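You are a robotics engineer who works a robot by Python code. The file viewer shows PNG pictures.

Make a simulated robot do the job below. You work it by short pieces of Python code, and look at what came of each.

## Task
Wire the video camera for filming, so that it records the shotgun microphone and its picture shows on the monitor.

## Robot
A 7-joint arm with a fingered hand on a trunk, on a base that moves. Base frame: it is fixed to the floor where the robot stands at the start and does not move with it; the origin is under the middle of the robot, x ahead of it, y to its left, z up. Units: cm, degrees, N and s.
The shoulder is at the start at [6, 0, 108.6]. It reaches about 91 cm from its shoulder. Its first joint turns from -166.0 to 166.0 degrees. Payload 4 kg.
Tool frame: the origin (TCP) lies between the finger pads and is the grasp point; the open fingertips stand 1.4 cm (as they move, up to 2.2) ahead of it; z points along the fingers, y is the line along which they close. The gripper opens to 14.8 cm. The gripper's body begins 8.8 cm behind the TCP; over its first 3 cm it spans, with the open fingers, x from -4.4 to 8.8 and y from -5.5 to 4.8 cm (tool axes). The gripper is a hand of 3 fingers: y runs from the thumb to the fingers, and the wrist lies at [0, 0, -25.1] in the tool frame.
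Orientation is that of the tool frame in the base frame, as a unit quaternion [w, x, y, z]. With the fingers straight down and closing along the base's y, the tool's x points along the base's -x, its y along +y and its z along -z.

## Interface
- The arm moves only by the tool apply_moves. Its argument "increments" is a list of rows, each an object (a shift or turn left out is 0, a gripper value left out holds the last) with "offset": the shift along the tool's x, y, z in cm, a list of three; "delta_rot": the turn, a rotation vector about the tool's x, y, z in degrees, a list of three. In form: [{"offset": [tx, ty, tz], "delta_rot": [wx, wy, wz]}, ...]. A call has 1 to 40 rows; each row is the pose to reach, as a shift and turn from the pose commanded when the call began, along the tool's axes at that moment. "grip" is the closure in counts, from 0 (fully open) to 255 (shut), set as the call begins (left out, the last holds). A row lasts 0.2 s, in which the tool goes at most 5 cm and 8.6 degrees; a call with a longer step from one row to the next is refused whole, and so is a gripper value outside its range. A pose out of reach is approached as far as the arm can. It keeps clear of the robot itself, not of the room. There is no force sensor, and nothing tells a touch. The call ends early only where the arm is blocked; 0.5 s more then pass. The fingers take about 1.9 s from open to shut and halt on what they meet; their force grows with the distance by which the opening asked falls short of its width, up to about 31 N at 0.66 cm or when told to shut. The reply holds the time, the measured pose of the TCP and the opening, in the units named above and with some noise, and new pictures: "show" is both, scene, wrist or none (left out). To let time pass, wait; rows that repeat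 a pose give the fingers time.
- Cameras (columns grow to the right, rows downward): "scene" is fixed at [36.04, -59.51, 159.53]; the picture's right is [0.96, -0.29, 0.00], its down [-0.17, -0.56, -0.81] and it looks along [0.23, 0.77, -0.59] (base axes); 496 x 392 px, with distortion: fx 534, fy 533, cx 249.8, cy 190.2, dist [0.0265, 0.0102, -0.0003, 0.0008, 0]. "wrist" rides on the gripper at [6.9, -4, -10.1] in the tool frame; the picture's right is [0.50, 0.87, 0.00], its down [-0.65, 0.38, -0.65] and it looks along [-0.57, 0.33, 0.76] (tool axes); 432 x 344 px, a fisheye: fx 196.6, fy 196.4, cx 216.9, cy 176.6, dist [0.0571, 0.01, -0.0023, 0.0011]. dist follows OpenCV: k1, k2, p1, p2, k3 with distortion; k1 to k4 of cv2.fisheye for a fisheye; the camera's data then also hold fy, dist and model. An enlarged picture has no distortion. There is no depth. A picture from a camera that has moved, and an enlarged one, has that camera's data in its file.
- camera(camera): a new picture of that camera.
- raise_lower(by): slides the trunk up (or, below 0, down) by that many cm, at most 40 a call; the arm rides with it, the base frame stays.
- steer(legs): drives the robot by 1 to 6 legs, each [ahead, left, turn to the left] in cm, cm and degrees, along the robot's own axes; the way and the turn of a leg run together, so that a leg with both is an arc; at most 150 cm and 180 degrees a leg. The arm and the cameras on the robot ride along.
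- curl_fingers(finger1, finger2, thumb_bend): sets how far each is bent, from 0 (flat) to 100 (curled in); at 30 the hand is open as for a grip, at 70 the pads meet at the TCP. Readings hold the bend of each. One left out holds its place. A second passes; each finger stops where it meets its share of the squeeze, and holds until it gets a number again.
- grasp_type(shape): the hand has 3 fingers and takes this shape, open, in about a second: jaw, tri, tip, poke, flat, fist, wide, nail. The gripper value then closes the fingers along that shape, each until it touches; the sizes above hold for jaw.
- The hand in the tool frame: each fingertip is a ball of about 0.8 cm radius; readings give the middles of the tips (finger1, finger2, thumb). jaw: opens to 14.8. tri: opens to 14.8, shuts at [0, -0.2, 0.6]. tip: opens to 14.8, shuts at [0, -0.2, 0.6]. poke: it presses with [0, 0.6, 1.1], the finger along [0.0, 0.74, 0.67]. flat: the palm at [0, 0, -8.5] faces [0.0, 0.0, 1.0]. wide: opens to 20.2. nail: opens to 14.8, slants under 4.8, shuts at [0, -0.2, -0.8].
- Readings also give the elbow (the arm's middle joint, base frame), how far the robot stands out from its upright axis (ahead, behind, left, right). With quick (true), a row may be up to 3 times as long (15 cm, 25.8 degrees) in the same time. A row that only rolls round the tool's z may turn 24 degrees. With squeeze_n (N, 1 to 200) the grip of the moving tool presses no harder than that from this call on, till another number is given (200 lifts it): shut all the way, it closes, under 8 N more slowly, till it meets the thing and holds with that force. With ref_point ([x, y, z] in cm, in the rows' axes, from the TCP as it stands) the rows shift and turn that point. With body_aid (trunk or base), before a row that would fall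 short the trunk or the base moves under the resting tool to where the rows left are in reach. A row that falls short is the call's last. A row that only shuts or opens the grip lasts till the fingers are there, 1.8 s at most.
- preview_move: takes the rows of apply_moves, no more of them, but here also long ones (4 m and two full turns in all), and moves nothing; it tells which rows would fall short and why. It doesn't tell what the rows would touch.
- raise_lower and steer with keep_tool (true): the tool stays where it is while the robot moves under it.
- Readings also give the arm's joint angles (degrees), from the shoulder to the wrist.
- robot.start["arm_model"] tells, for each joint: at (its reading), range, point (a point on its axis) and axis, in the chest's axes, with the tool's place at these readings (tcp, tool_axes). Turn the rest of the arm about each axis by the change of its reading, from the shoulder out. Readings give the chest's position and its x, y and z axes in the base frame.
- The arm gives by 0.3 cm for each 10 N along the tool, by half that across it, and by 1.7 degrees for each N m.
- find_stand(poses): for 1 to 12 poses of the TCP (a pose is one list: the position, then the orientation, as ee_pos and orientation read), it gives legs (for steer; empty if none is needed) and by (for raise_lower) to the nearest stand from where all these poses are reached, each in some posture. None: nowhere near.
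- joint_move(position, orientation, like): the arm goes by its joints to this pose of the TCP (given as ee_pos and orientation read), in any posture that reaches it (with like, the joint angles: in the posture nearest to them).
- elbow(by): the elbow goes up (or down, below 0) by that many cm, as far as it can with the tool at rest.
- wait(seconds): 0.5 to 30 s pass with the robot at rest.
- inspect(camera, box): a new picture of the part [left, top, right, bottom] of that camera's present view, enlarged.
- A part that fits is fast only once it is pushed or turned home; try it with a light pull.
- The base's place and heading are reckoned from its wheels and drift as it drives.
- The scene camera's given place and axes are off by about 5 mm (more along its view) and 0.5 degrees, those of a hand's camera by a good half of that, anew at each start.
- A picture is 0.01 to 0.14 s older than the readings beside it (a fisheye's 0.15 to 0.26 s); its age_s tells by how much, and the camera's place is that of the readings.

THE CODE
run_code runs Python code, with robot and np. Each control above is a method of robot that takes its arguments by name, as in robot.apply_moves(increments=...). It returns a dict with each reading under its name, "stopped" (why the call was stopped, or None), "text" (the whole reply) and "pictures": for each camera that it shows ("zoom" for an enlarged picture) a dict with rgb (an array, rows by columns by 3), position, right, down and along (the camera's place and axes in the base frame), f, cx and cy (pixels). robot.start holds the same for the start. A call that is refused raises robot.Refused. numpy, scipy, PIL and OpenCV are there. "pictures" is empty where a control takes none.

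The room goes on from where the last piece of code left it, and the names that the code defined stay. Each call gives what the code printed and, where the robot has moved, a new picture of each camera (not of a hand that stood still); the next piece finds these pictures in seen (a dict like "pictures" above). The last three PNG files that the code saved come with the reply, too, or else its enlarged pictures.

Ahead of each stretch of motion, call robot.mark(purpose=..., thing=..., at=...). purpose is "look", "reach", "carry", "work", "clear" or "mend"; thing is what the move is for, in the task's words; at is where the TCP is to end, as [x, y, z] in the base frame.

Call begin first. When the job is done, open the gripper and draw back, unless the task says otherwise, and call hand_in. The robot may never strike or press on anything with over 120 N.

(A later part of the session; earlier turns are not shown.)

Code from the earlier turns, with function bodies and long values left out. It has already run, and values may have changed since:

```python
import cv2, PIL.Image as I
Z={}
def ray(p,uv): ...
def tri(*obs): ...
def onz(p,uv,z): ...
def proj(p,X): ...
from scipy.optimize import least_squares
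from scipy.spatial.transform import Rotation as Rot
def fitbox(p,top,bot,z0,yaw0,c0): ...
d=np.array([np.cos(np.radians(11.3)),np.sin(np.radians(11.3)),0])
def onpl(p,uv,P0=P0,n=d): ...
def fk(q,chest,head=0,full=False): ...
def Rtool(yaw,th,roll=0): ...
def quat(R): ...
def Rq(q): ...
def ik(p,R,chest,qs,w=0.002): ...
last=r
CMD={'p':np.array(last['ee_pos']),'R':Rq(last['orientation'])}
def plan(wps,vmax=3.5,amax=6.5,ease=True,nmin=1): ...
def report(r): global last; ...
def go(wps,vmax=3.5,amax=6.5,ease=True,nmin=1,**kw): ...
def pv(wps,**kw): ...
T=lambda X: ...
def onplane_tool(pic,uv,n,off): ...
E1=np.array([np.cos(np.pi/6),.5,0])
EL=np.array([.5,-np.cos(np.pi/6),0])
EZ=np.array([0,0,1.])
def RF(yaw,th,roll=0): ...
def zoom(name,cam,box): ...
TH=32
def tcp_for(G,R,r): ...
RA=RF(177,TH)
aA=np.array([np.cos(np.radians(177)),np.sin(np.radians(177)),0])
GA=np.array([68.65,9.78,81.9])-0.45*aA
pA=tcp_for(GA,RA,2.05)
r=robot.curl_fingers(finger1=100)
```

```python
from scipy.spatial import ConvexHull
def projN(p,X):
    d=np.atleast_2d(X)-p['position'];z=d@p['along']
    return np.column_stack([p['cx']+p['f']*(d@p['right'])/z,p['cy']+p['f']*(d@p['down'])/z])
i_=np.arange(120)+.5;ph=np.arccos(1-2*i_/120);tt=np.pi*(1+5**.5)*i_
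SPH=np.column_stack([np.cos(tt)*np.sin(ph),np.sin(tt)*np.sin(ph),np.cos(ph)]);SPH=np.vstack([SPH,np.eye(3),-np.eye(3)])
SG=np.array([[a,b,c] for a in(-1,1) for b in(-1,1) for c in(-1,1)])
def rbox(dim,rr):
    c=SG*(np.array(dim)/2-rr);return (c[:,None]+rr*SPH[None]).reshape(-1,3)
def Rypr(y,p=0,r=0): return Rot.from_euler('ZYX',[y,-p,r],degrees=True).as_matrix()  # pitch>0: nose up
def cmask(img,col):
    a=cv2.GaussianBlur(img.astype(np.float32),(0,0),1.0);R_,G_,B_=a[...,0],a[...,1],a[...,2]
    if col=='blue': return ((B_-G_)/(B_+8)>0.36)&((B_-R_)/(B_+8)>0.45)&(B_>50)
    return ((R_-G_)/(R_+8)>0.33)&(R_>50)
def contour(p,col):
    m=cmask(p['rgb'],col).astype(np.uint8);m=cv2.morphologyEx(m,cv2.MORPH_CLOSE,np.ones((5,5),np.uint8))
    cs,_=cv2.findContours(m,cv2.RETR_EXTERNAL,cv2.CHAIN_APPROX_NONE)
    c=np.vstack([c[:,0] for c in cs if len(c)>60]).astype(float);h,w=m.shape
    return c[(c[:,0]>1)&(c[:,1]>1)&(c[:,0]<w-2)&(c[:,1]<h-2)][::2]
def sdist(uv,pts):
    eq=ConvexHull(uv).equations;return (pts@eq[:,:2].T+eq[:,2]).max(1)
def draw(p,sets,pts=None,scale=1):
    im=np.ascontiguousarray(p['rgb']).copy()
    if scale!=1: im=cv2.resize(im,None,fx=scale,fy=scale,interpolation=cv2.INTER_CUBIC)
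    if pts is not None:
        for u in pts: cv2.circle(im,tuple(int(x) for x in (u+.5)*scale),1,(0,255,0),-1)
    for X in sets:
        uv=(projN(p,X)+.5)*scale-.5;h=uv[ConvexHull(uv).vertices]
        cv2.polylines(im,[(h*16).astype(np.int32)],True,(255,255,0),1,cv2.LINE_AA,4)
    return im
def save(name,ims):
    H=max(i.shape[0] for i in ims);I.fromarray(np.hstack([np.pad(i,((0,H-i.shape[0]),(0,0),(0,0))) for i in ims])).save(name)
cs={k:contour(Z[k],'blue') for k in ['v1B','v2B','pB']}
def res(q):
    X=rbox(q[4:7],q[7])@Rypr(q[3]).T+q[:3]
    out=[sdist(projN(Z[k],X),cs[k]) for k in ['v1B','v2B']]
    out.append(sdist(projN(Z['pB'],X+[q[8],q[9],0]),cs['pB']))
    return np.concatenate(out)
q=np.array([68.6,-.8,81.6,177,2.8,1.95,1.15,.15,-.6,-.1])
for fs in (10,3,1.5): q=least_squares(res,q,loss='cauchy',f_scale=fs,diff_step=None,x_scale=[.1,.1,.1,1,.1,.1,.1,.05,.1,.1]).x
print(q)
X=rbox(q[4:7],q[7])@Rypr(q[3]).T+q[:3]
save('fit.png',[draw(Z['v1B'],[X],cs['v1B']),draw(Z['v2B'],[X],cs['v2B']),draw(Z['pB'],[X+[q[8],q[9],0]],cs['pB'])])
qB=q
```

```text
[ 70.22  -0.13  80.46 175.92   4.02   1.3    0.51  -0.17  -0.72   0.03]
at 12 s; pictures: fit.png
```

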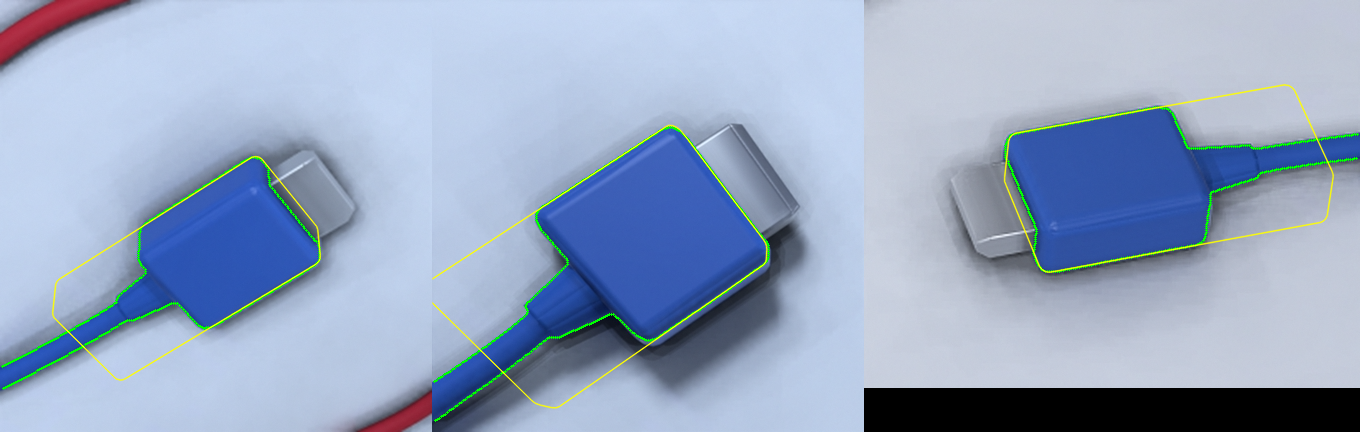

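```python
from scipy.ndimage import map_coordinates, gaussian_filter
def edges(p,X,rng=8,step=5,skip=(),minq=6):
    """strongest colour edge along the normals of the projected outline; skip: 3D point sets whose outline hides/confuses"""
    uv=projN(p,X);hl=ConvexHull(uv);h=uv[hl.vertices];h=np.vstack([h,h[:1]])
    L=np.r_[0,np.cumsum(np.linalg.norm(np.diff(h,axis=0),axis=1))];s=np.arange(0,L[-1],step)
    P=np.column_stack([np.interp(s,L,h[:,0]),np.interp(s,L,h[:,1])]);eq=hl.equations
    N=eq[(P@eq[:,:2].T+eq[:,2]).argmax(1),:2]
    keep=np.ones(len(P),bool)
    for S_ in skip: keep&=sdist(projN(p,S_) if S_.shape[1]==3 else S_,P)>4
    H,W=p['rgb'].shape[:2];keep&=(P[:,0]>rng)&(P[:,1]>rng)&(P[:,0]<W-rng)&(P[:,1]<H-rng)
    P,N=P[keep],N[keep];im=gaussian_filter(p['rgb'].astype(float),(1.2,1.2,0));t=np.arange(-rng,rng+.01,.25);out=[]
    for a,n in zip(P,N):
        q=a+t[:,None]*n;v=np.stack([map_coordinates(im[...,c],[q[:,1],q[:,0]],order=1) for c in range(3)],1)
        g=np.linalg.norm(np.gradient(v,t,axis=0),axis=1);i=g.argmax()
        if g[i]>minq and 0<i<len(t)-1: out.append(q[i])
    return np.array(out).reshape(-1,2)
def cyl(x0,x1,r0,r1):
    a=np.linspace(0,2*np.pi,24,endpoint=False)
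    return np.vstack([np.column_stack([np.full(24,x),r*np.cos(a),r*np.sin(a)]) for x,r in((x0,r0),(x1,r1))])
def bluetip(L): return np.vstack([SG*[.45,.695,.2225]+[L/2+.45,0,0],SG*[0,.58,.13]+[L/2+1.05,0,0]])
def relief(L): return cyl(-L/2,-L/2-1.1,.4,.28)
views=['v1B','v2B','pB']
def off(q,k): return q[:3]+([q[8],q[9],0] if k=='pB' else 0)
X0,e=tri((Z['v1B'],(230,243)),(Z['v2B'],(221,236)));print(X0,e)
Xs=onz(Z['pB'],(242,188),X0[2])
q=np.array([*X0,177,2.8,1.95,1.15,.15,Xs[0]-X0[0],Xs[1]-X0[1]])
for rng in (16,10,6,4):
    Rm=Rypr(q[3]);cs={k:edges(Z[k],rbox(q[4:7],q[7])@Rm.T+off(q,k),rng,skip=[s@Rm.T+off(q,k) for s in(bluetip(q[4]),relief(q[4]))]) for k in views}
    f=lambda q:np.concatenate([sdist(projN(Z[k],rbox(q[4:7],q[7])@Rypr(q[3]).T+off(q,k)),cs[k]) for k in views])
    q=least_squares(f,q,loss='soft_l1',f_scale=1,x_scale=[.1,.1,.1,1,.1,.1,.1,.05,.1,.1]).x;print(q,np.median(np.abs(f(q))))
Rm=Rypr(q[3]);save('fit.png',[draw(Z[k],[s@Rm.T+off(q,k) for s in (rbox(q[4:7],q[7]),bluetip(q[4]),relief(q[4]))],cs[k]) for k in views]);qB=q
```

```text
[69.23 -0.11 80.47] [0.04, 0.04]
[ 69.25  -0.03  80.42 175.83   2.77   2.07   1.28   0.24  -0.76  -0.01] 0.3275176783965037
[ 69.25  -0.03  80.42 175.83   2.77   2.07   1.28   0.25  -0.75  -0.01] 0.34367308304763355
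[ 69.25  -0.03  80.42 175.86   2.78   2.07   1.29   0.25  -0.75   0.  ] 0.3435078214848488
[ 69.24  -0.03  80.41 175.83   2.77   2.07   1.28   0.24  -0.75   0.01] 0.3554864502380326
at 12 s; pictures: fit.png
```

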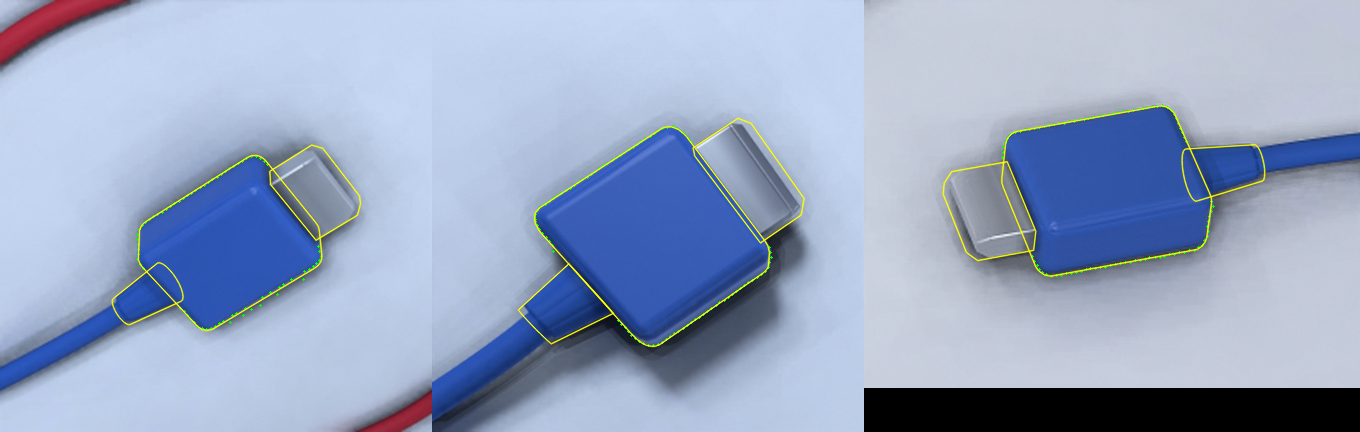

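```python
BL=np.array([2.77,2.07,1.28]);BR=.24
def fit_on_table(k,c0,yaw0,dim,rr,extra,z,skip2d=(),rngs=(14,8,5),free_z=False):
    q=np.array([c0[0],c0[1],yaw0,z])
    for rng in rngs:
        Rm=Rypr(q[2]);c=np.array([q[0],q[1],q[3]]);cs=edges(Z[k],rbox(dim,rr)@Rm.T+c,rng,skip=[s@Rm.T+c for s in extra]+[np.array(s,float) for s in skip2d])
        f=lambda q:np.r_[sdist(projN(Z[k],rbox(dim,rr)@Rypr(q[2]).T+[q[0],q[1],q[3]]),cs),(q[3]-z)*(0.01 if free_z else 1000)]
        q=least_squares(f,q,loss='soft_l1',x_scale=[.1,.1,1,.1]).x
    Rm=Rypr(q[2]);c=np.array([q[0],q[1],q[3]])
    return c,q[2],draw(Z[k],[s@Rm.T+c for s in [rbox(dim,rr)]+list(extra)],cs)
ex=[bluetip(2.77),relief(2.77)]
cA,yA,im1=fit_on_table('pA',onz(Z['pA'],(228,195),80.41),177,BL,BR,ex,80.41);cA=cA+[.75,0,0];print(cA,yA)
cA2,yA2,im2=fit_on_table('v2A',cA,yA,BL,BR,ex,80.41,skip2d=[[(0,0),(300,0),(295,170),(110,320),(0,420)]],rngs=(25,14,8,5));print(cA2,yA2)
save('fit.png',[im1,im2])
```

```text
[69.95 10.91 80.41] 176.23539537281047
[70.07 10.91 80.41] 175.9990468243073
at 12 s; pictures: fit.png
```

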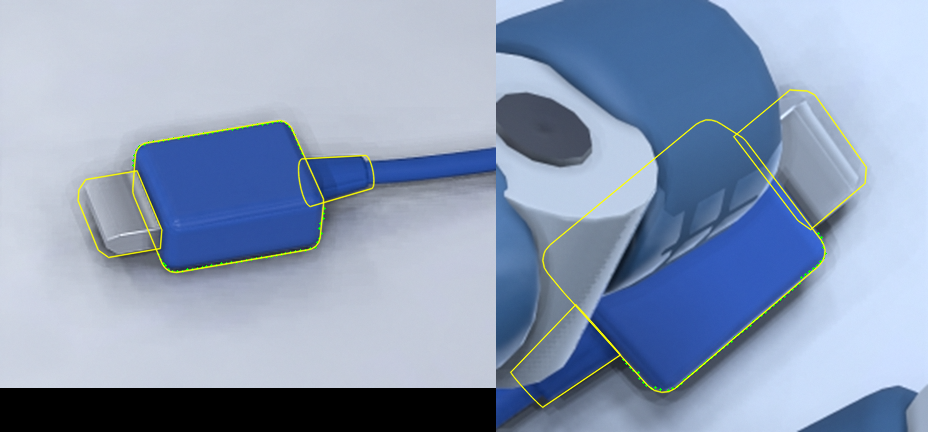

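```python
def fvec(y): return np.array([np.cos(np.radians(y)),np.sin(np.radians(y)),0])
RA=RF(176,TH);GA=np.array([70.0,10.9,80.7])-0.4*fvec(176)
pA=tcp_for(GA,RA,2.1);print(pA)
r=go([(pA+[-0.1,0.05,1.8],RA)],vmax=2)
def tips(r=None):
    r=r or last;return np.array(r['ee_pos'])+np.array(r['fingertips'])@Rq(r['orientation']).T
print(tips())
zoom('v3A','wrist',[150,110,260,220])
zoom('s3A','scene',[280,245,345,305])
zoom('v3B','wrist',[45,20,115,90])
```

```text
[69.83 10.91 81.77]
t 13.2 stopped None pos [70.01 10.79 83.65] err [ 0.28 -0.17  0.08] roterr [ 0.1   0.08 -0.18] 
  q [-20.7, 59.2, -0.2, 51.1, 13.3, 99.1, -96.8] bend [100.0, 59.0, 36.0] tips [[-1.8, -1.04, -4.5], [-2.46, 1.48, 0.62], [0.07, -2.89, 0.59]] w 4.2 chest [18.88, -12.02, 98.57]
[[74.15 10.48 86.36]
 [71.04 13.24 82.39]
 [70.68  8.2  82.41]]
at 13 s; pictures: scene, wrist, 044_zoom.png, 045_zoom.png, 046_zoom.png
```

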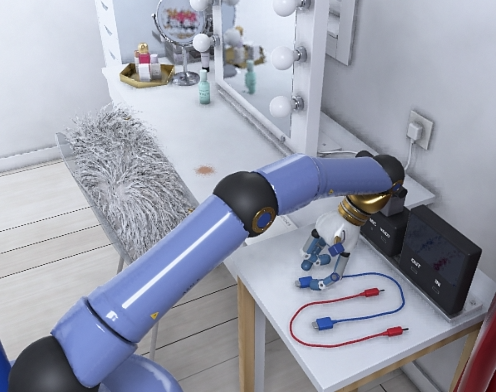

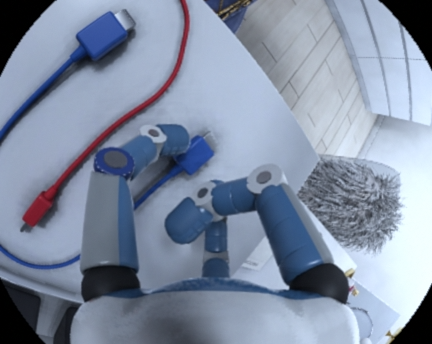

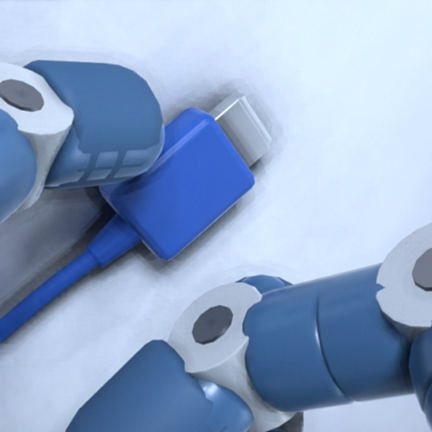

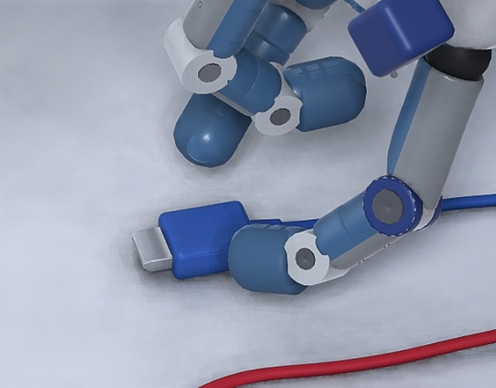

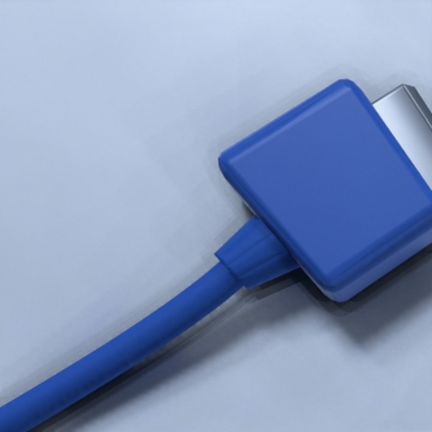

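```python
def toolray(k,uv):
    o,dd=ray(Z[k],uv);return Z[k]['tR'].T@(o-Z[k]['tp']),Z[k]['tR'].T@dd
def onx(k,uv,x):
    o,dd=toolray(k,uv);return o+dd*(x-o[0])/dd[0]
zoom('v3T','wrist',[85,105,205,225])
print('v2 distal',onx('v2',(99,225),.95),'v3 distal',onx('v3A',(22,95),.95))
ball=lambda c,r=.8:np.array(c)+r*SPH
ims=[]
for k in ['v3A','v3T']:
    ims.append(draw(Z[k],[ball(t) for t in tips()]))
ims.append(draw(Z['s3A'],[ball(t-[.75,0,0]) for t in tips()]))
save('fit.png',ims)
c3,y3,im=fit_on_table('v3A',cA,yA,BL,BR,ex,80.41,skip2d=[[(0,50),(160,50),(172,140),(150,180),(90,200),(0,210)]]);print(c3,y3)
c4,y4,im2=fit_on_table('v3A',cA,yA,BL,BR,ex,80.41,skip2d=[[(0,50),(160,50),(172,140),(150,180),(90,200),(0,210)]],free_z=True);print(c4,y4)
c5,y5,im3=fit_on_table('v3B',qB[:3],yA,BL,BR,ex,80.41);print(c5,y5)
c5,y5,im3=fit_on_table('v3B',qB[:3],yA,BL,BR,ex,80.41,free_z=True);print(c5,y5)
save('fit2.png',[im,im2,im3])
```

```text
v2 distal [ 0.95 -3.67 -1.42] v3 distal [ 0.95 -4.27 -0.89]
[70.22 10.84 80.41] 178.4211342448419
[70.21 10.93 80.2 ] 175.69415940465237
[69.4   0.07 80.41] 175.60772068309294
[69.38 -0.04 80.1 ] 175.73102796434586
at 13 s; pictures: fit.png, fit2.png
```

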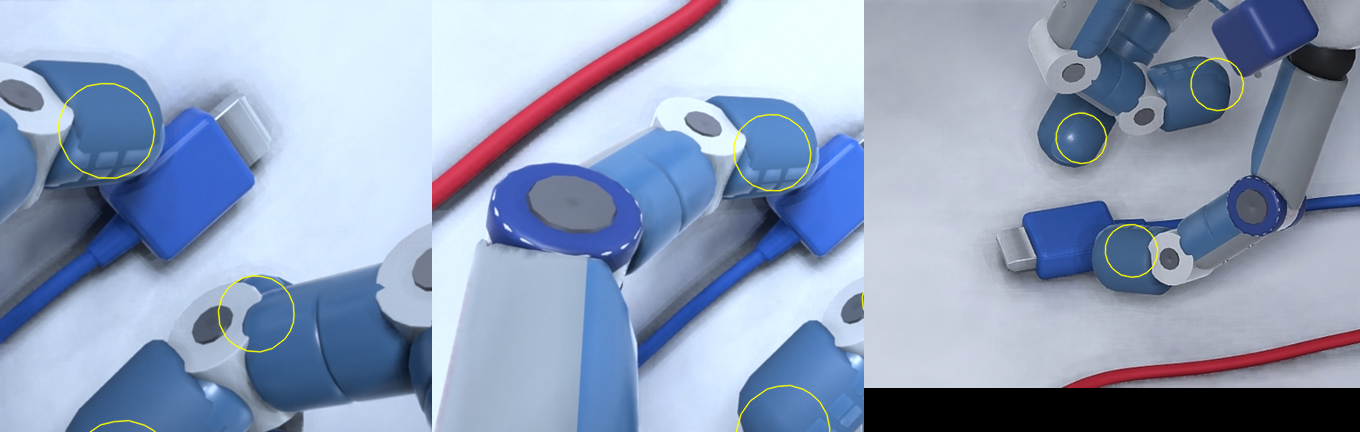

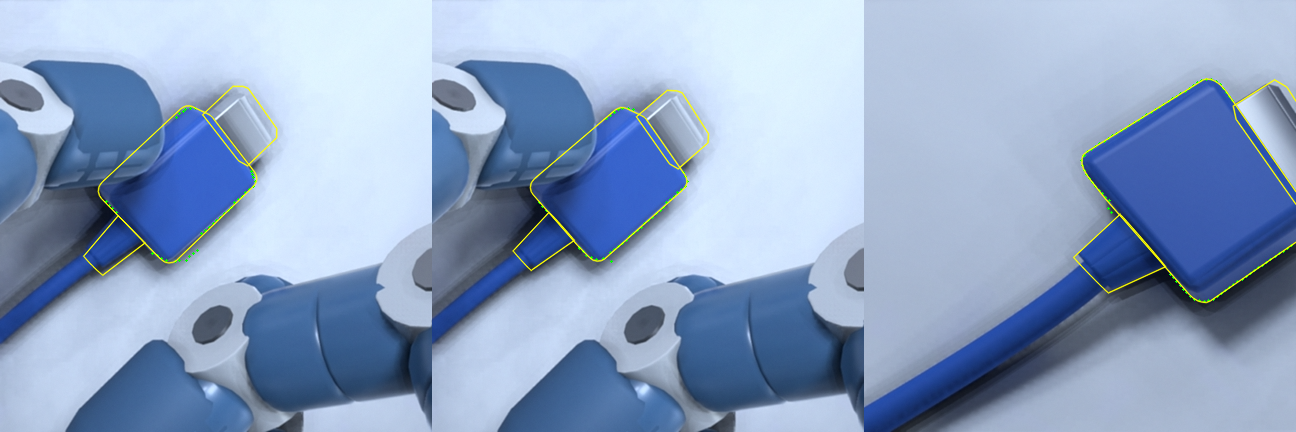

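```python
for k in Z:
    if 'cam' not in Z[k]: Z[k]['cam']='scene' if abs(Z[k]['position'][2]-159.53)<.01 else 'wrist0'
CAL={'wrist':np.zeros(6),'scene':np.zeros(6)}
def cal(k,C=None):
    p=Z[k] if isinstance(k,str) else k;C=C or CAL;c=C[p['cam']]
    B=np.column_stack([p['right'],p['down'],p['along']]);U,_,Vt=np.linalg.svd(B);B=U@Vt
    B2=B@Rot.from_rotvec(np.radians(c[3:])).as_matrix()
    return {**p,'position':p['position']+B@c[:3],'right':B2[:,0],'down':B2[:,1],'along':B2[:,2]}
def bluetip(L): return np.vstack([SG*[.41,.695,.2225]+[L/2+.41,0,0],SG*[0,.58,.13]+[L/2+.97,0,0]])
def relief(L): return cyl(-L/2,-L/2-1.0,.38,.27)
OBS=[]  # (view, plug, edge points)
def eds(k,c,y,skip2d=(),dim=BL):
    Rm=Rypr(y);return edges(Z[k],rbox(dim,BR)@Rm.T+c,5,skip=[s@Rm.T+c for s in ex]+[np.array(s,float) for s in skip2d])
OBS+=[('v1B','B',eds('v1B',qB[:3],qB[3])),('v2B','B',eds('v2B',qB[:3],qB[3])),('pB','B',eds('pB',qB[:3]+[qB[8],qB[9],0],qB[3])),('v3B','B',eds('v3B',c5,y5)),
 ('pA','A',eds('pA',cA-[.75,0,0],yA)),('v2A','A',eds('v2A',cA2,yA2,[[(0,0),(300,0),(295,170),(110,320),(0,420)]])),('v3A','A',eds('v3A',c4,y4,[[(0,50),(160,50),(172,140),(150,180),(90,200),(0,210)]]))]
wv=sorted({tuple(np.round(Z[k]['position'],0)) for k,_,_ in OBS if Z[k]['cam']=='wrist'})
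def f(q):
    C={'wrist':q[:6],'scene':q[6:12]};z=q[12];P={'A':q[13:16],'B':q[16:19]};dim=q[19:22];rr=q[22];out=[]
    for k,n,pts in OBS:
        X=rbox(dim,rr)@Rypr(P[n][2]).T+[P[n][0],P[n][1],z]
        if Z[k]['cam']=='wrist':
            j=wv.index(tuple(np.round(Z[k]['position'],0)));X=X+q[23+3*j:26+3*j]
        out.append(sdist(projN(cal(k,C),X),pts)/1.5)
    out+=[q[:3]/.3,q[3:6]/.3,q[6:9]/.8,q[9:12]/.5,q[23:]/.06]
    return np.concatenate(out)
q=np.r_[np.zeros(12),80.5,70.1,10.9,176,69.3,0,176,BL,BR,np.zeros(3*len(wv))]
s=least_squares(f,q,loss='soft_l1',x_scale=.1);q=s.x;sd=np.sqrt(np.diag(np.linalg.inv(s.jac.T@s.jac)))
print(q[:12],'\n',q[12:23],'\n',q[23:],'\nsd',sd[:23])
for k,n,pts in OBS: print(k,len(pts))
```

```text
[-0.04  0.16 -0.07  0.13 -0.16 -0.06  0.13  0.79  0.35  0.49  0.49  0.07] 
 [ 80.33  70.29  10.93 176.07  69.47  -0.04 175.79   2.79   2.08   1.29
   0.27] 
 [-0.    0.03 -0.01 -0.07 -0.03  0.12  0.07 -0.   -0.08] 
sd [0.26 0.29 0.23 0.21 0.23 0.25 0.49 0.49 0.53 0.19 0.26 0.25 0.21 0.26
 0.33 0.35 0.25 0.32 0.28 0.02 0.01 0.02 0.01]
v1B 77
v2B 91
pB 93
v3B 82
pA 85
v2A 59
v3A 42
at 13 s; pictures: none, as the robot has not moved
```

```python
CAL={'wrist':q[:6].copy(),'scene':q[6:12].copy()};BL=np.array([2.8,2.09,1.29]);BR=.27
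r=go([(CMD['p']+[0.0,0.18,-1.9],RA)],vmax=0.8)
print(tips())
zoom('v4A','wrist',[150,110,260,220])
zoom('s4A','scene',[280,250,345,305])
```

```text
t 14.7 stopped None pos [69.9  11.01 82.03] err [ 0.17 -0.13  0.36] roterr [ 0.07 -0.17 -0.06] 
  q [-22.1, 60.2, -2.9, 51.8, 15.1, 97.6, -97.9] bend [100.0, 60.0, 36.0] tips [[-1.8, -1.04, -4.5], [-2.47, 1.41, 0.56], [0.05, -2.64, 0.52]] w 4.11 chest [18.76, -12.17, 98.51]
[[74.03 10.71 84.76]
 [70.99 13.4  80.8 ]
 [70.54  8.65 80.91]]
at 15 s; pictures: scene, wrist, 050_zoom.png, 051_zoom.png
```

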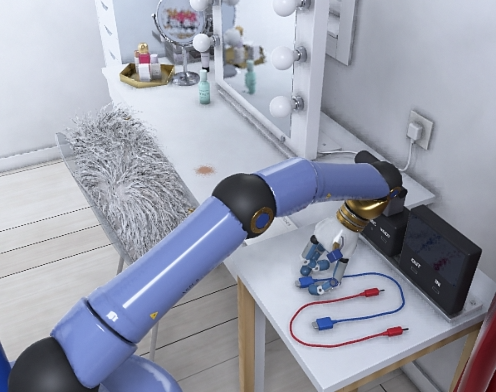

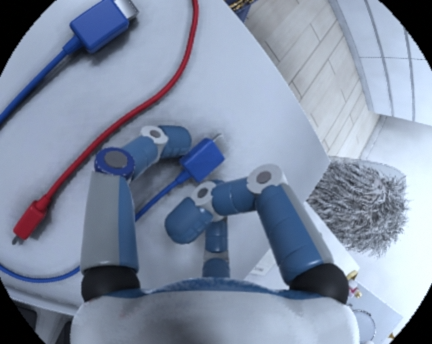

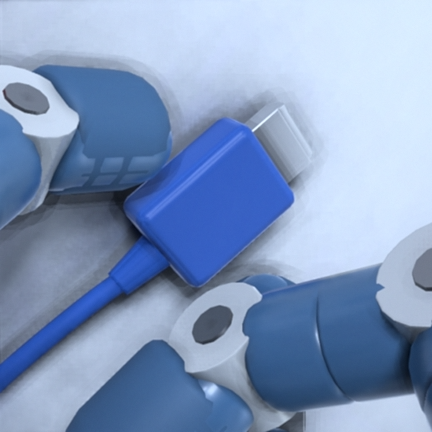

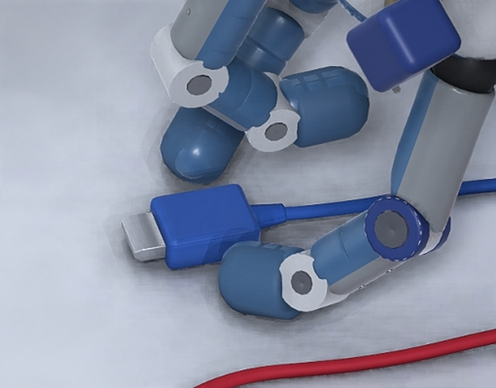

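```python
ex=[bluetip(2.8),relief(2.8)]
def fit_pose(obs,c0,ypr0,dim,rr,extra,rngs=(14,8,5),prior=(1,1,1,10,10,10),minq=6,out='fit.png'):
    """obs: list of (view, skip2d). 6-dof fit with priors; calibrated cameras"""
    q0_=np.r_[c0,ypr0];q=q0_.copy();P=[cal(k) for k,_ in obs];B=rbox(dim,rr)
    for rng in rngs:
        Rm=Rypr(*q[3:]);cs=[edges(p,B@Rm.T+q[:3],rng,step=4,skip=[s@Rm.T+q[:3] for s in extra]+[np.array(s,float) for s in sk],minq=minq) for p,(_,sk) in zip(P,obs)]
        f=lambda q:np.concatenate([sdist(projN(p,B@Rypr(*q[3:]).T+q[:3]),c)/1.5 for p,c in zip(P,cs) if len(c)]+[(q-q0_)/np.array(prior)])
        q=least_squares(f,q,loss='soft_l1',x_scale=[.1,.1,.1,1,1,1]).x
    Rm=Rypr(*q[3:]);save(out,[draw(p,[s@Rm.T+q[:3] for s in [B]+list(extra)],c) for p,c in zip(P,cs)])
    return q
qa=fit_pose([('v4A',[[(0,50),(160,50),(180,150),(140,200),(0,220)],[(170,300),(300,260),(300,432),(170,432)]]),('s4A',[[(215,235),(330,235),(330,330),(215,330)]])],[70.25,10.93,80.4],[176,0,0],BL,BR,ex,prior=(1,1,1,10,.1,.1));print(qa)
t=tips();mid=(t[1]+t[2])/2;print('pinch mid in plug frame',Rypr(qa[3]).T@(mid-qa[:3]))
zoom('v4K','wrist',[225,140,305,220])
o,dd=toolray('v4K',proj(Z['v4K'],(lambda o,d:o+10*d)(*ray(seen['wrist'],(264,178)))))
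K=o+dd*(0.95-o@EL)/(dd@EL);print('knuckle radial',K@E1,'z',K[2],'forward of pinch',(K@E1+1.1)*np.cos(np.radians(TH))+(K[2]-.6)*np.sin(np.radians(TH)))
```

```text
[ 70.28  10.86  80.39 175.95  -0.     0.01]
pinch mid in plug frame [-0.48 -0.2   0.47]
knuckle radial 3.037798064995191 z -3.8376228136068438 forward of pinch 1.1574699549678922
at 15 s; pictures: fit.png
```

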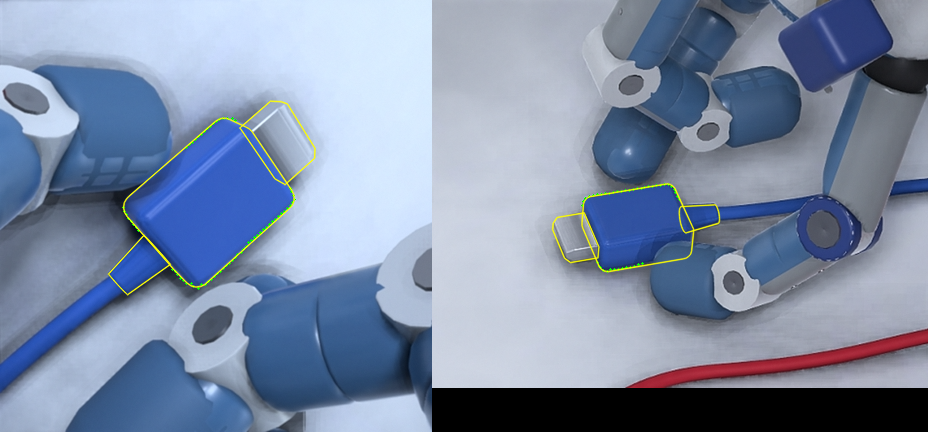

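```python
X,e=tri((cal('v1IN'),(232,168)),(cal('s0'),(251,284)));print('IN',X,e);P0=X
for n,k,u in [('OUTmon','s0',(141,182)),('PHONES','sC',(171,214)),('MIC','sC',(213,253)),('VIDEO','sC',(263,299)),('micOUT','sC',(246,144)),('mon tl','sA',(296,138)),('mon tr','sA',(418,226)),('micbox tr','sC',(293,122))]:
    print(n,onpl(cal(k),u,P0))
print('mic rear end',onpl(cal('sC'),(346,103),P0+2.3*d),'mic fat end',onpl(cal('sA'),(245,70),P0+2.3*d))
for th in (32,36,38):
    R_=RF(176,th);p_=tcp_for([70.9,10.85,80.9],R_,2.15);print(th,'wrist',p_+R_@[0,0,-25.1],'flange',p_+R_@[0,0,-18])
for a in [(216,125),(170,150),(270,150),(216,290),(150,215)]:
    o,dd=toolray('v4K',a);K=o+dd*(0.95-o@EL)/(dd@EL);print(a,K@E1,K[2])
zoom('s4W','scene',[320,135,440,235])
save('k.png',[Z['v4K']['rgb'],Z['s4W']['rgb']])
```

```text
IN [91.4  -1.45 84.03] [0.03, 0.03]
OUTmon [90.25  4.33 84.23]
PHONES [87.   20.6  85.31]
MIC [87.66 17.29 85.2 ]
VIDEO [88.41 13.52 85.1 ]
micOUT [87.83 16.42 92.61]
mon tl [89.43  8.41 97.02]
mon tr [92.28 -5.87 97.61]
micbox tr [88.35 13.8  95.65]
mic rear end [90.77 13.46 96.46] mic fat end [89.69 18.83 97.92]
32 wrist [ 83.58   9.96 103.26] flange [79.82 10.23 97.24]
36 wrist [ 85.1    9.86 102.32] flange [80.94 10.15 96.58]
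38 wrist [ 85.84   9.81 101.81] flange [81.48 10.11 96.22]
(216, 125) 3.393812505741966 -2.912435648221578
(170, 150) 2.920437752712413 -2.987657518237742
(270, 150) 3.763161068643531 -3.5290214657994206
(216, 290) 2.9910508122468 -4.8488025070105065
(150, 215) 2.5994248710920314 -3.7292815600121605
at 15 s; pictures: k.png
```

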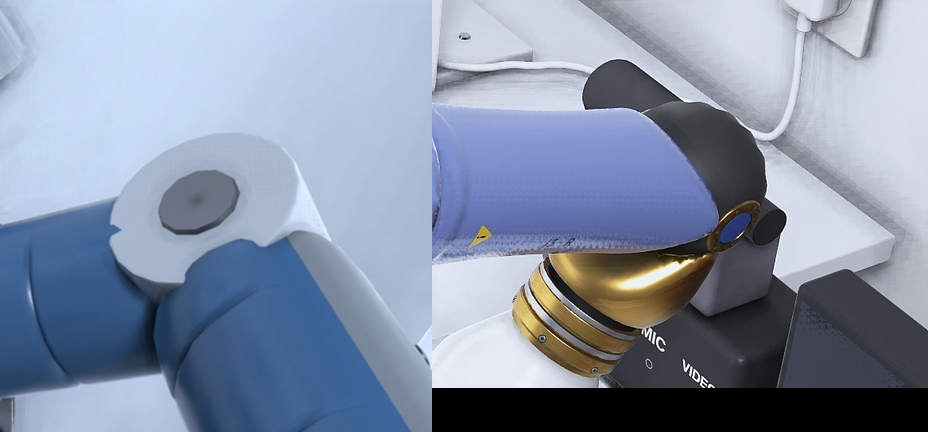

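```python
TH=37;RA=RF(176,TH);ERR=np.array([.26,-.16,.08])
GA=np.array([70.28,10.86,80.88])-0.55*fvec(176);pA=tcp_for(GA,RA,2.15)-ERR;print(pA,CMD['p'])
r=go([((CMD['p']+pA)/2+[0,0,.45],RF(176,34.5)),(pA,RA)],vmax=0.5,amax=2)
print(tips())
r=robot.curl_fingers(finger2=70,thumb_bend=70);report(r)
print(tips())
zoom('v5A','wrist',[150,110,260,220])
zoom('s5A','scene',[280,250,345,305])
```

```text
[70.07 11.02 81.93] [69.73 11.14 81.67]
t 16.0 stopped None pos [70.21 11.07 82.19] err [0.14 0.05 0.26] roterr [-0.34 -0.13 -0.07] 
  q [-20.7, 66.5, -1.9, 41.2, 16.0, 106.5, -96.7] bend [100.0, 59.0, 36.0] tips [[-1.8, -1.04, -4.5], [-2.39, 1.59, 0.58], [-0.06, -2.75, 0.57]] w 4.1 chest [18.8, -12.14, 98.51]
[[74.56 10.77 84.54]
 [71.06 13.58 80.95]
 [70.84  8.66 80.89]]
t 17.0 stopped None pos [70.2  11.12 82.17] err [0.13 0.1  0.24] roterr [-0.06 -0.05 -0.28] 
  q [-20.7, 66.5, -1.8, 41.2, 16.1, 106.5, -96.7] bend [100.0, 63.0, 40.0] tips [[-1.8, -1.04, -4.5], [-1.6, 0.96, 0.82], [-0.02, -3.73, 0.22]] w 4.14 chest [18.78, -12.13, 98.5]
[[74.55 10.8  84.52]
 [70.55 12.73 80.97]
 [71.33  7.81 80.87]]
at 17 s; pictures: scene, wrist, 057_zoom.png, 058_zoom.png
```

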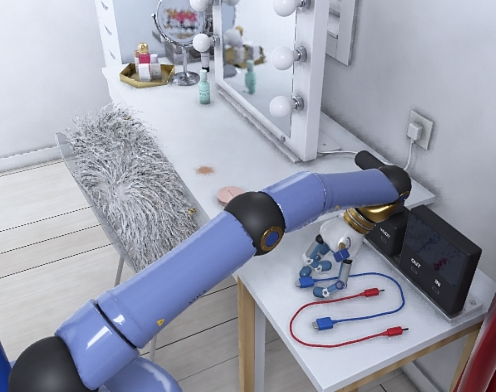

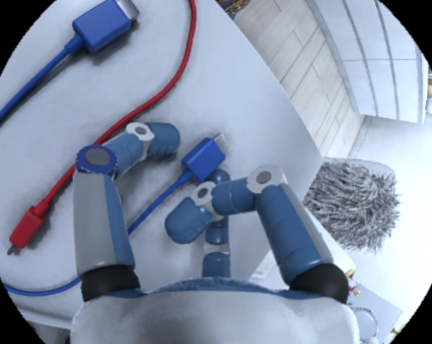

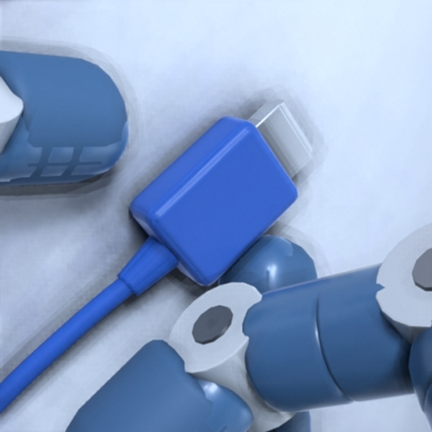

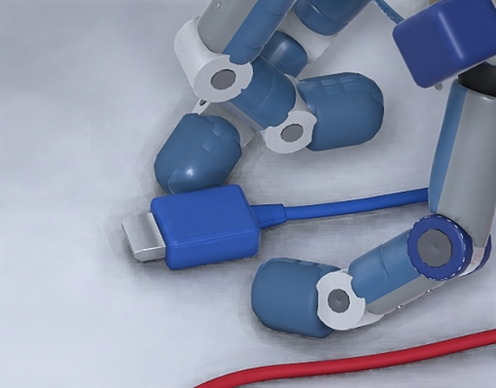

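```python
r=robot.wait(seconds=0.5);report(r);print(tips())
zoom('v6T','wrist',[65,100,215,250])
zoom('s6A','scene',[280,240,360,310])
```

```text
t 17.5 stopped None pos [70.22 11.11 82.17] err [0.15 0.09 0.24] roterr [-0.01 -0.03 -0.15] 
  q [-20.6, 66.4, -1.8, 41.4, 16.1, 106.3, -96.8] bend [100.0, 63.0, 42.0] tips [[-1.8, -1.04, -4.5], [-1.59, 1.08, 0.81], [0.07, -4.08, 0.0]] w 4.21 chest [18.78, -12.13, 98.5]
[[74.58 10.79 84.51]
 [70.53 12.82 81.02]
 [71.54  7.44 80.98]]
at 18 s; pictures: scene, wrist, 061_zoom.png, 062_zoom.png
```

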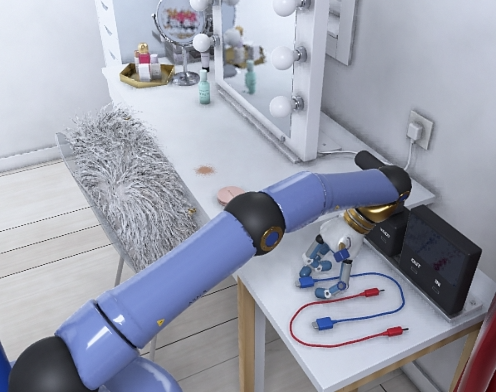

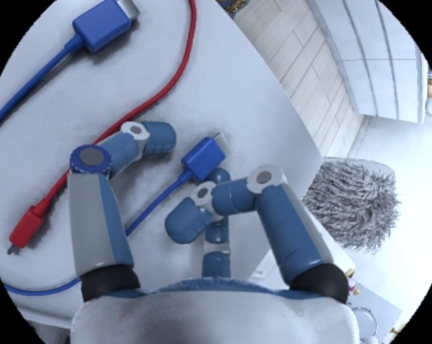

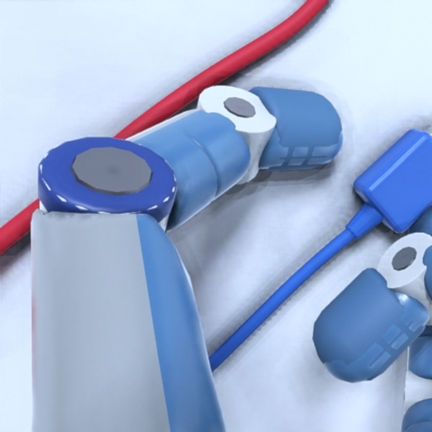

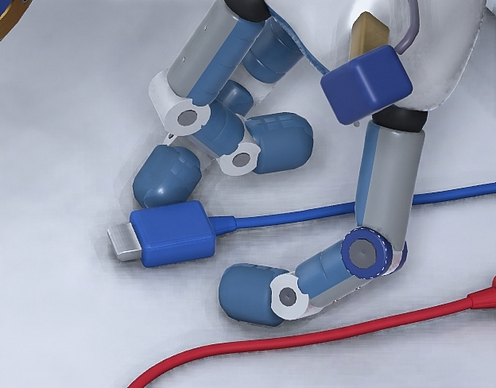

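```python
r=robot.curl_fingers(thumb_bend=70);report(r);print(tips())
zoom('v7A','wrist',[130,100,260,230])
zoom('s7A','scene',[280,245,350,305])
```

```text
t 18.5 stopped None pos [70.24 11.1  82.14] err [0.17 0.08 0.21] roterr [ 0.02 -0.04 -0.05] 
  q [-20.6, 66.4, -1.8, 41.5, 16.2, 106.2, -96.9] bend [100.0, 63.0, 57.0] tips [[-1.8, -1.04, -4.5], [-1.56, 1.15, 0.86], [0.07, -2.43, -0.07]] w 3.45 chest [18.79, -12.13, 98.5]
[[74.6  10.79 84.49]
 [70.47 12.86 80.99]
 [71.05  8.9  81.5 ]]
at 19 s; pictures: scene, wrist, 065_zoom.png, 066_zoom.png
```

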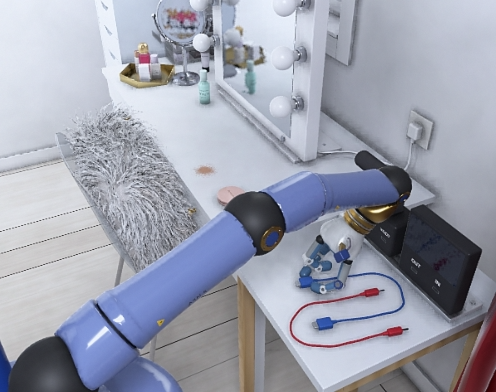

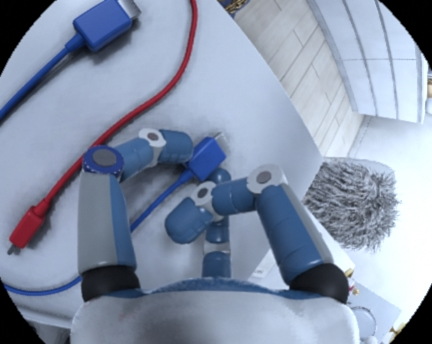

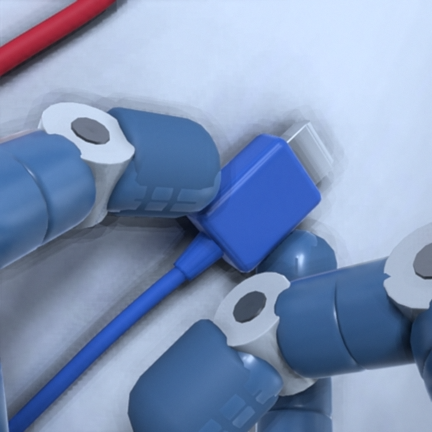

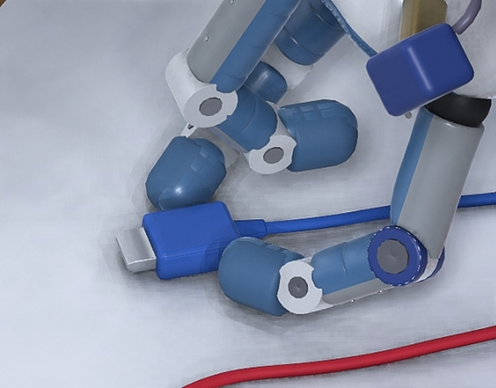

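```python
r=robot.wait(seconds=0.5);report(r);print(tips())
zoom('v8A','wrist',[130,100,260,230])
zoom('s8A','scene',[280,245,350,305])
```

```text
t 19.0 stopped None pos [70.24 11.1  82.14] err [0.17 0.08 0.21] roterr [ 0.02 -0.04 -0.05] 
  q [-20.6, 66.4, -1.8, 41.5, 16.2, 106.2, -96.9] bend [100.0, 63.0, 57.0] tips [[-1.8, -1.04, -4.5], [-1.56, 1.15, 0.86], [0.07, -2.43, -0.07]] w 3.45 chest [18.79, -12.13, 98.5]
[[74.6  10.79 84.49]
 [70.47 12.86 80.99]
 [71.05  8.9  81.5 ]]
at 19 s; pictures: scene, wrist, 069_zoom.png, 070_zoom.png
```

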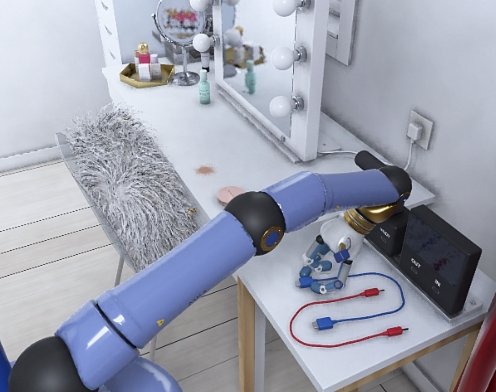

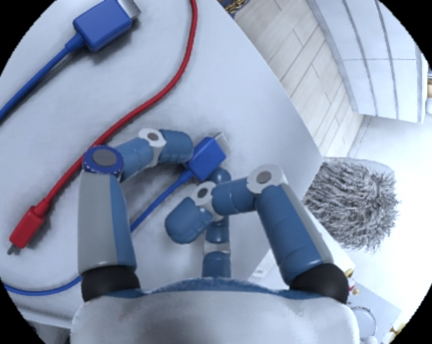

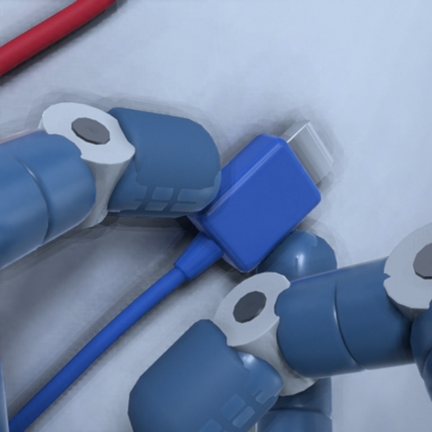

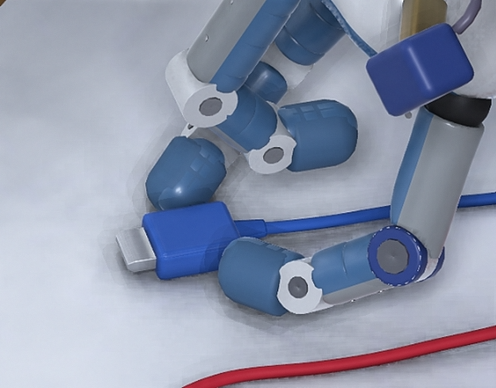

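```python
robot.mark(purpose='mend',thing='blue video cable, first plug',at=[70.2,11.0,82.1])
r=robot.curl_fingers(finger2=59,thumb_bend=52);report(r)
r=go([(CMD['p']+[0,0,2.5],RA)],vmax=1.3)
r=go([(CMD['p'],RA)],grip=215)
r=robot.curl_fingers(finger1=100,finger2=59);report(r)
r=robot.wait(seconds=0.5);report(r);print(tips())
zoom('v9A','wrist',[130,100,260,230])
zoom('s9A','scene',[280,245,350,305])
```

```text
t 20.3 stopped None pos [70.27 10.94 82.21] err [ 0.2  -0.08  0.28] roterr [ 0.29 -0.1  -0.02] 
  q [-20.5, 66.3, -1.7, 41.5, 16.2, 106.2, -96.9] bend [100.0, 63.0, 42.0] tips [[-1.8, -1.04, -4.5], [-1.66, 1.1, 0.75], [0.0, -3.22, 0.03]] w 3.79 chest [18.78, -12.12, 98.5]
t 21.8 stopped None pos [70.17 10.9  84.51] err [ 0.1  -0.12  0.08] roterr [-0.21  0.02  0.03] 
  q [-20.6, 64.9, -1.5, 40.2, 16.1, 109.0, -95.8] bend [100.0, 59.0, 41.0] tips [[-1.8, -1.04, -4.5], [-2.37, 1.42, 0.65], [0.0, -3.22, 0.03]] w 3.77 chest [18.81, -12.13, 98.5]
t 24.5 stopped None pos [70.17 10.91 84.5 ] err [ 0.1  -0.11  0.07] roterr [-0.21  0.02  0.03] 
  q [-20.6, 64.9, -1.5, 40.2, 16.1, 109.0, -95.8] bend [64.0, 64.0, 64.0] tips [[1.66, 0.92, 0.59], [-1.65, 0.93, 0.64], [0.1, -1.88, 0.63]] w 2.2 chest [18.81, -12.13, 98.5]
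t 25.8 stopped None pos [70.17 10.91 84.5 ] err [ 0.1  -0.11  0.07] roterr [-0.21  0.02  0.03] 
  q [-20.6, 64.9, -1.5, 40.2, 16.1, 109.0, -95.8] bend [92.0, 59.0, 37.0] tips [[-1.88, -1.15, -2.97], [-2.38, 1.42, 0.62], [0.1, -1.88, 0.63]] w 2.59 chest [18.81, -12.13, 98.5]
t 26.3 stopped None pos [70.17 10.91 84.5 ] err [ 0.1  -0.11  0.07] roterr [-0.21  0.02  0.03] 
  q [-20.6, 64.9, -1.5, 40.2, 16.1, 109.0, -95.8] bend [98.0, 59.0, 35.0] tips [[-1.89, -1.04, -4.11], [-2.38, 1.42, 0.62], [0.1, -1.88, 0.63]] w 3.63 chest [18.81, -12.13, 98.5]
[[74.36 10.67 86.48]
 [71.04 13.27 83.18]
 [70.36  9.21 83.49]]
at 26 s; pictures: scene, wrist, 077_zoom.png, 078_zoom.png
```

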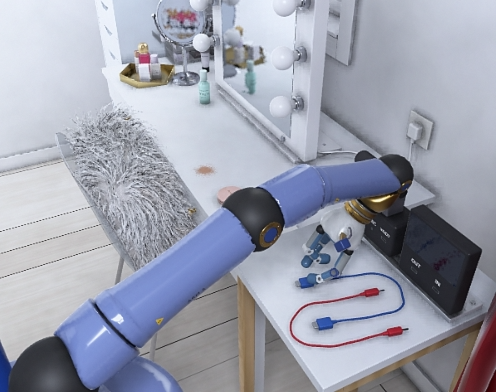

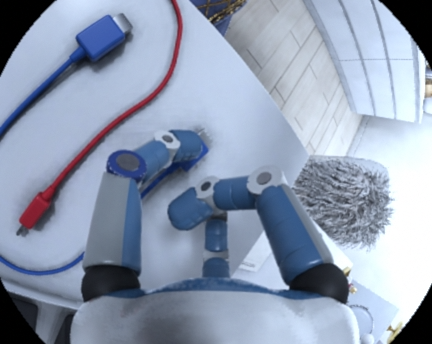

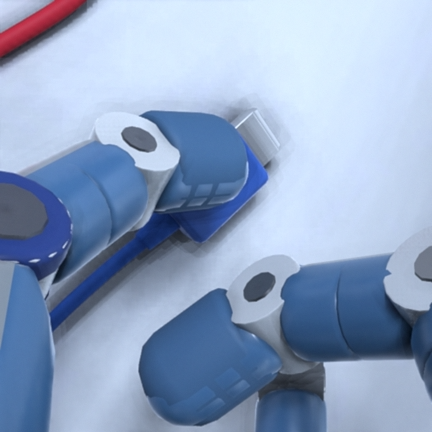

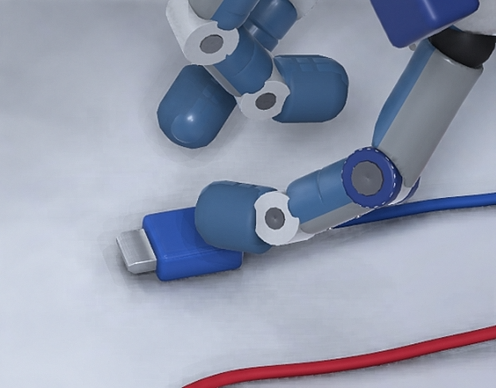

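```python
qa=fit_pose([('v8A',[[(100,100),(215,110),(228,190),(195,225),(100,225)],[(255,255),(300,225),(340,240),(340,330),(215,330),(215,280)]]),('s9A',[[(192,175),(300,175),(300,255),(195,255)]])],[70.2,10.95,80.4],[178,0,0],BL,BR,ex,prior=(1,1,1,10,.1,.1));print(qa)
def grip_frame(Tt,Tf):
    Tt=np.array(Tt,float);Tf=np.array(Tf,float);l=(Tt-Tf)/np.linalg.norm(Tt-Tf);z=EZ-l*l[2];z/=np.linalg.norm(z);e=np.cross(z,l)
    if e@E1<0:e=-e
    return np.column_stack([e,l,z]),(Tt+Tf)/2
def grip_pose(G,yaw,th,Tt,Tf):
    B,Gt=grip_frame(Tt,Tf);f=fvec(yaw);u=EZ;l=np.cross(u,f);c,s=np.cos(np.radians(th)),np.sin(np.radians(th))
    R=np.column_stack([f*c+u*s,l,f*s-u*c])@B.T
    return np.array(G)-R@Gt,R
TB=([0.08,-2.05,0.62],[-2.03,1.25,0.65])
yw=qa[3];G=np.array([qa[0],qa[1],80.88])-0.55*fvec(yw)+0.3*fvec(yw+90)
pA,RA=grip_pose(G,yw,37,*TB);print(pA,np.linalg.det(RA))
for T_ in ([0.1,-1.88,0.63],[-2.8,1.62,.62]): print(Rypr(yw).T@(pA+RA@T_-qa[:3]))
```

```text
[ 70.21  10.76  80.44 176.89   0.     0.01]
[70.29 10.26 82.01] 1.0000000000000002
[-0.46  2.13  0.5 ]
[-0.93 -2.38  0.2 ]
at 26 s; pictures: fit.png
```

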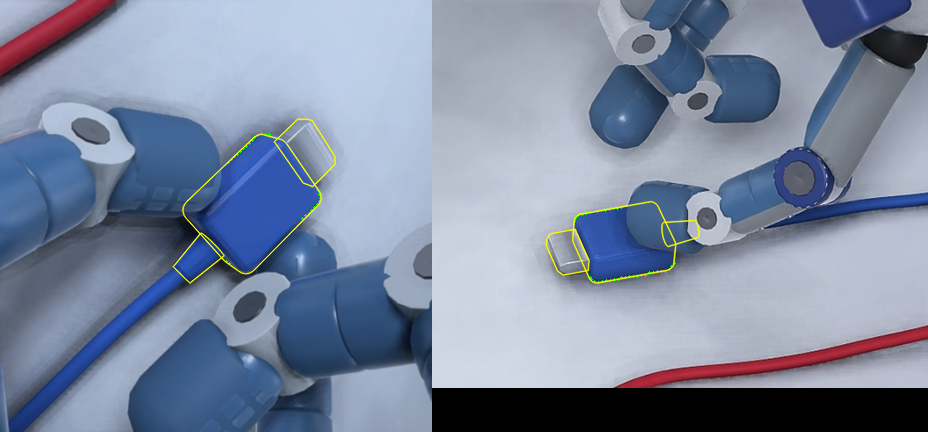

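```python
robot.mark(purpose='reach',thing='blue video cable, first plug',at=[70.3,10.2,82.0])
r=robot.curl_fingers(finger2=56);report(r)
G=np.array([qa[0],qa[1],80.92])-0.55*fvec(yw)+0.38*fvec(yw+90)
pA,RA=grip_pose(G,yw,37,*TB);ERR=np.array([.12,-.11,.08])
r=go([(pA-ERR+[0,0,1.5],RA),(pA-ERR,RA)],vmax=0.8,amax=2)
print([Rypr(yw).T@(t-qa[:3]) for t in tips()[1:]],tips())
zoom('v10A','wrist',[150,110,260,220])
zoom('s10A','scene',[280,250,345,305])
```

```text
t 27.2 stopped None pos [70.17 10.91 84.5 ] err [ 0.1  -0.11  0.07] roterr [-0.21  0.02  0.03] 
  q [-20.6, 64.9, -1.5, 40.2, 16.1, 109.0, -95.8] bend [100.0, 56.0, 35.0] tips [[-1.74, -0.91, -4.5], [-2.92, 1.74, 0.56], [0.1, -1.88, 0.63]] w 4.04 chest [18.81, -12.13, 98.5]
t 28.9 stopped None pos [70.35 10.28 82.18] err [ 0.19 -0.01  0.21] roterr [ 0.26 -0.02 -0.09] 
  q [-19.6, 66.3, -0.7, 41.7, 15.1, 106.3, -100.5] bend [100.0, 57.0, 35.0] tips [[-1.74, -0.91, -4.5], [-2.64, 1.78, 0.5], [0.1, -1.88, 0.63]] w 4.04 chest [18.79, -12.13, 98.5]
[array([-0.89, -2.46,  0.61]), array([-0.52,  2.1 ,  0.66])] [[74.62 10.17 84.6 ]
 [71.24 13.17 81.05]
 [70.61  8.63 81.1 ]]
at 29 s; pictures: scene, wrist, 082_zoom.png, 083_zoom.png
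```

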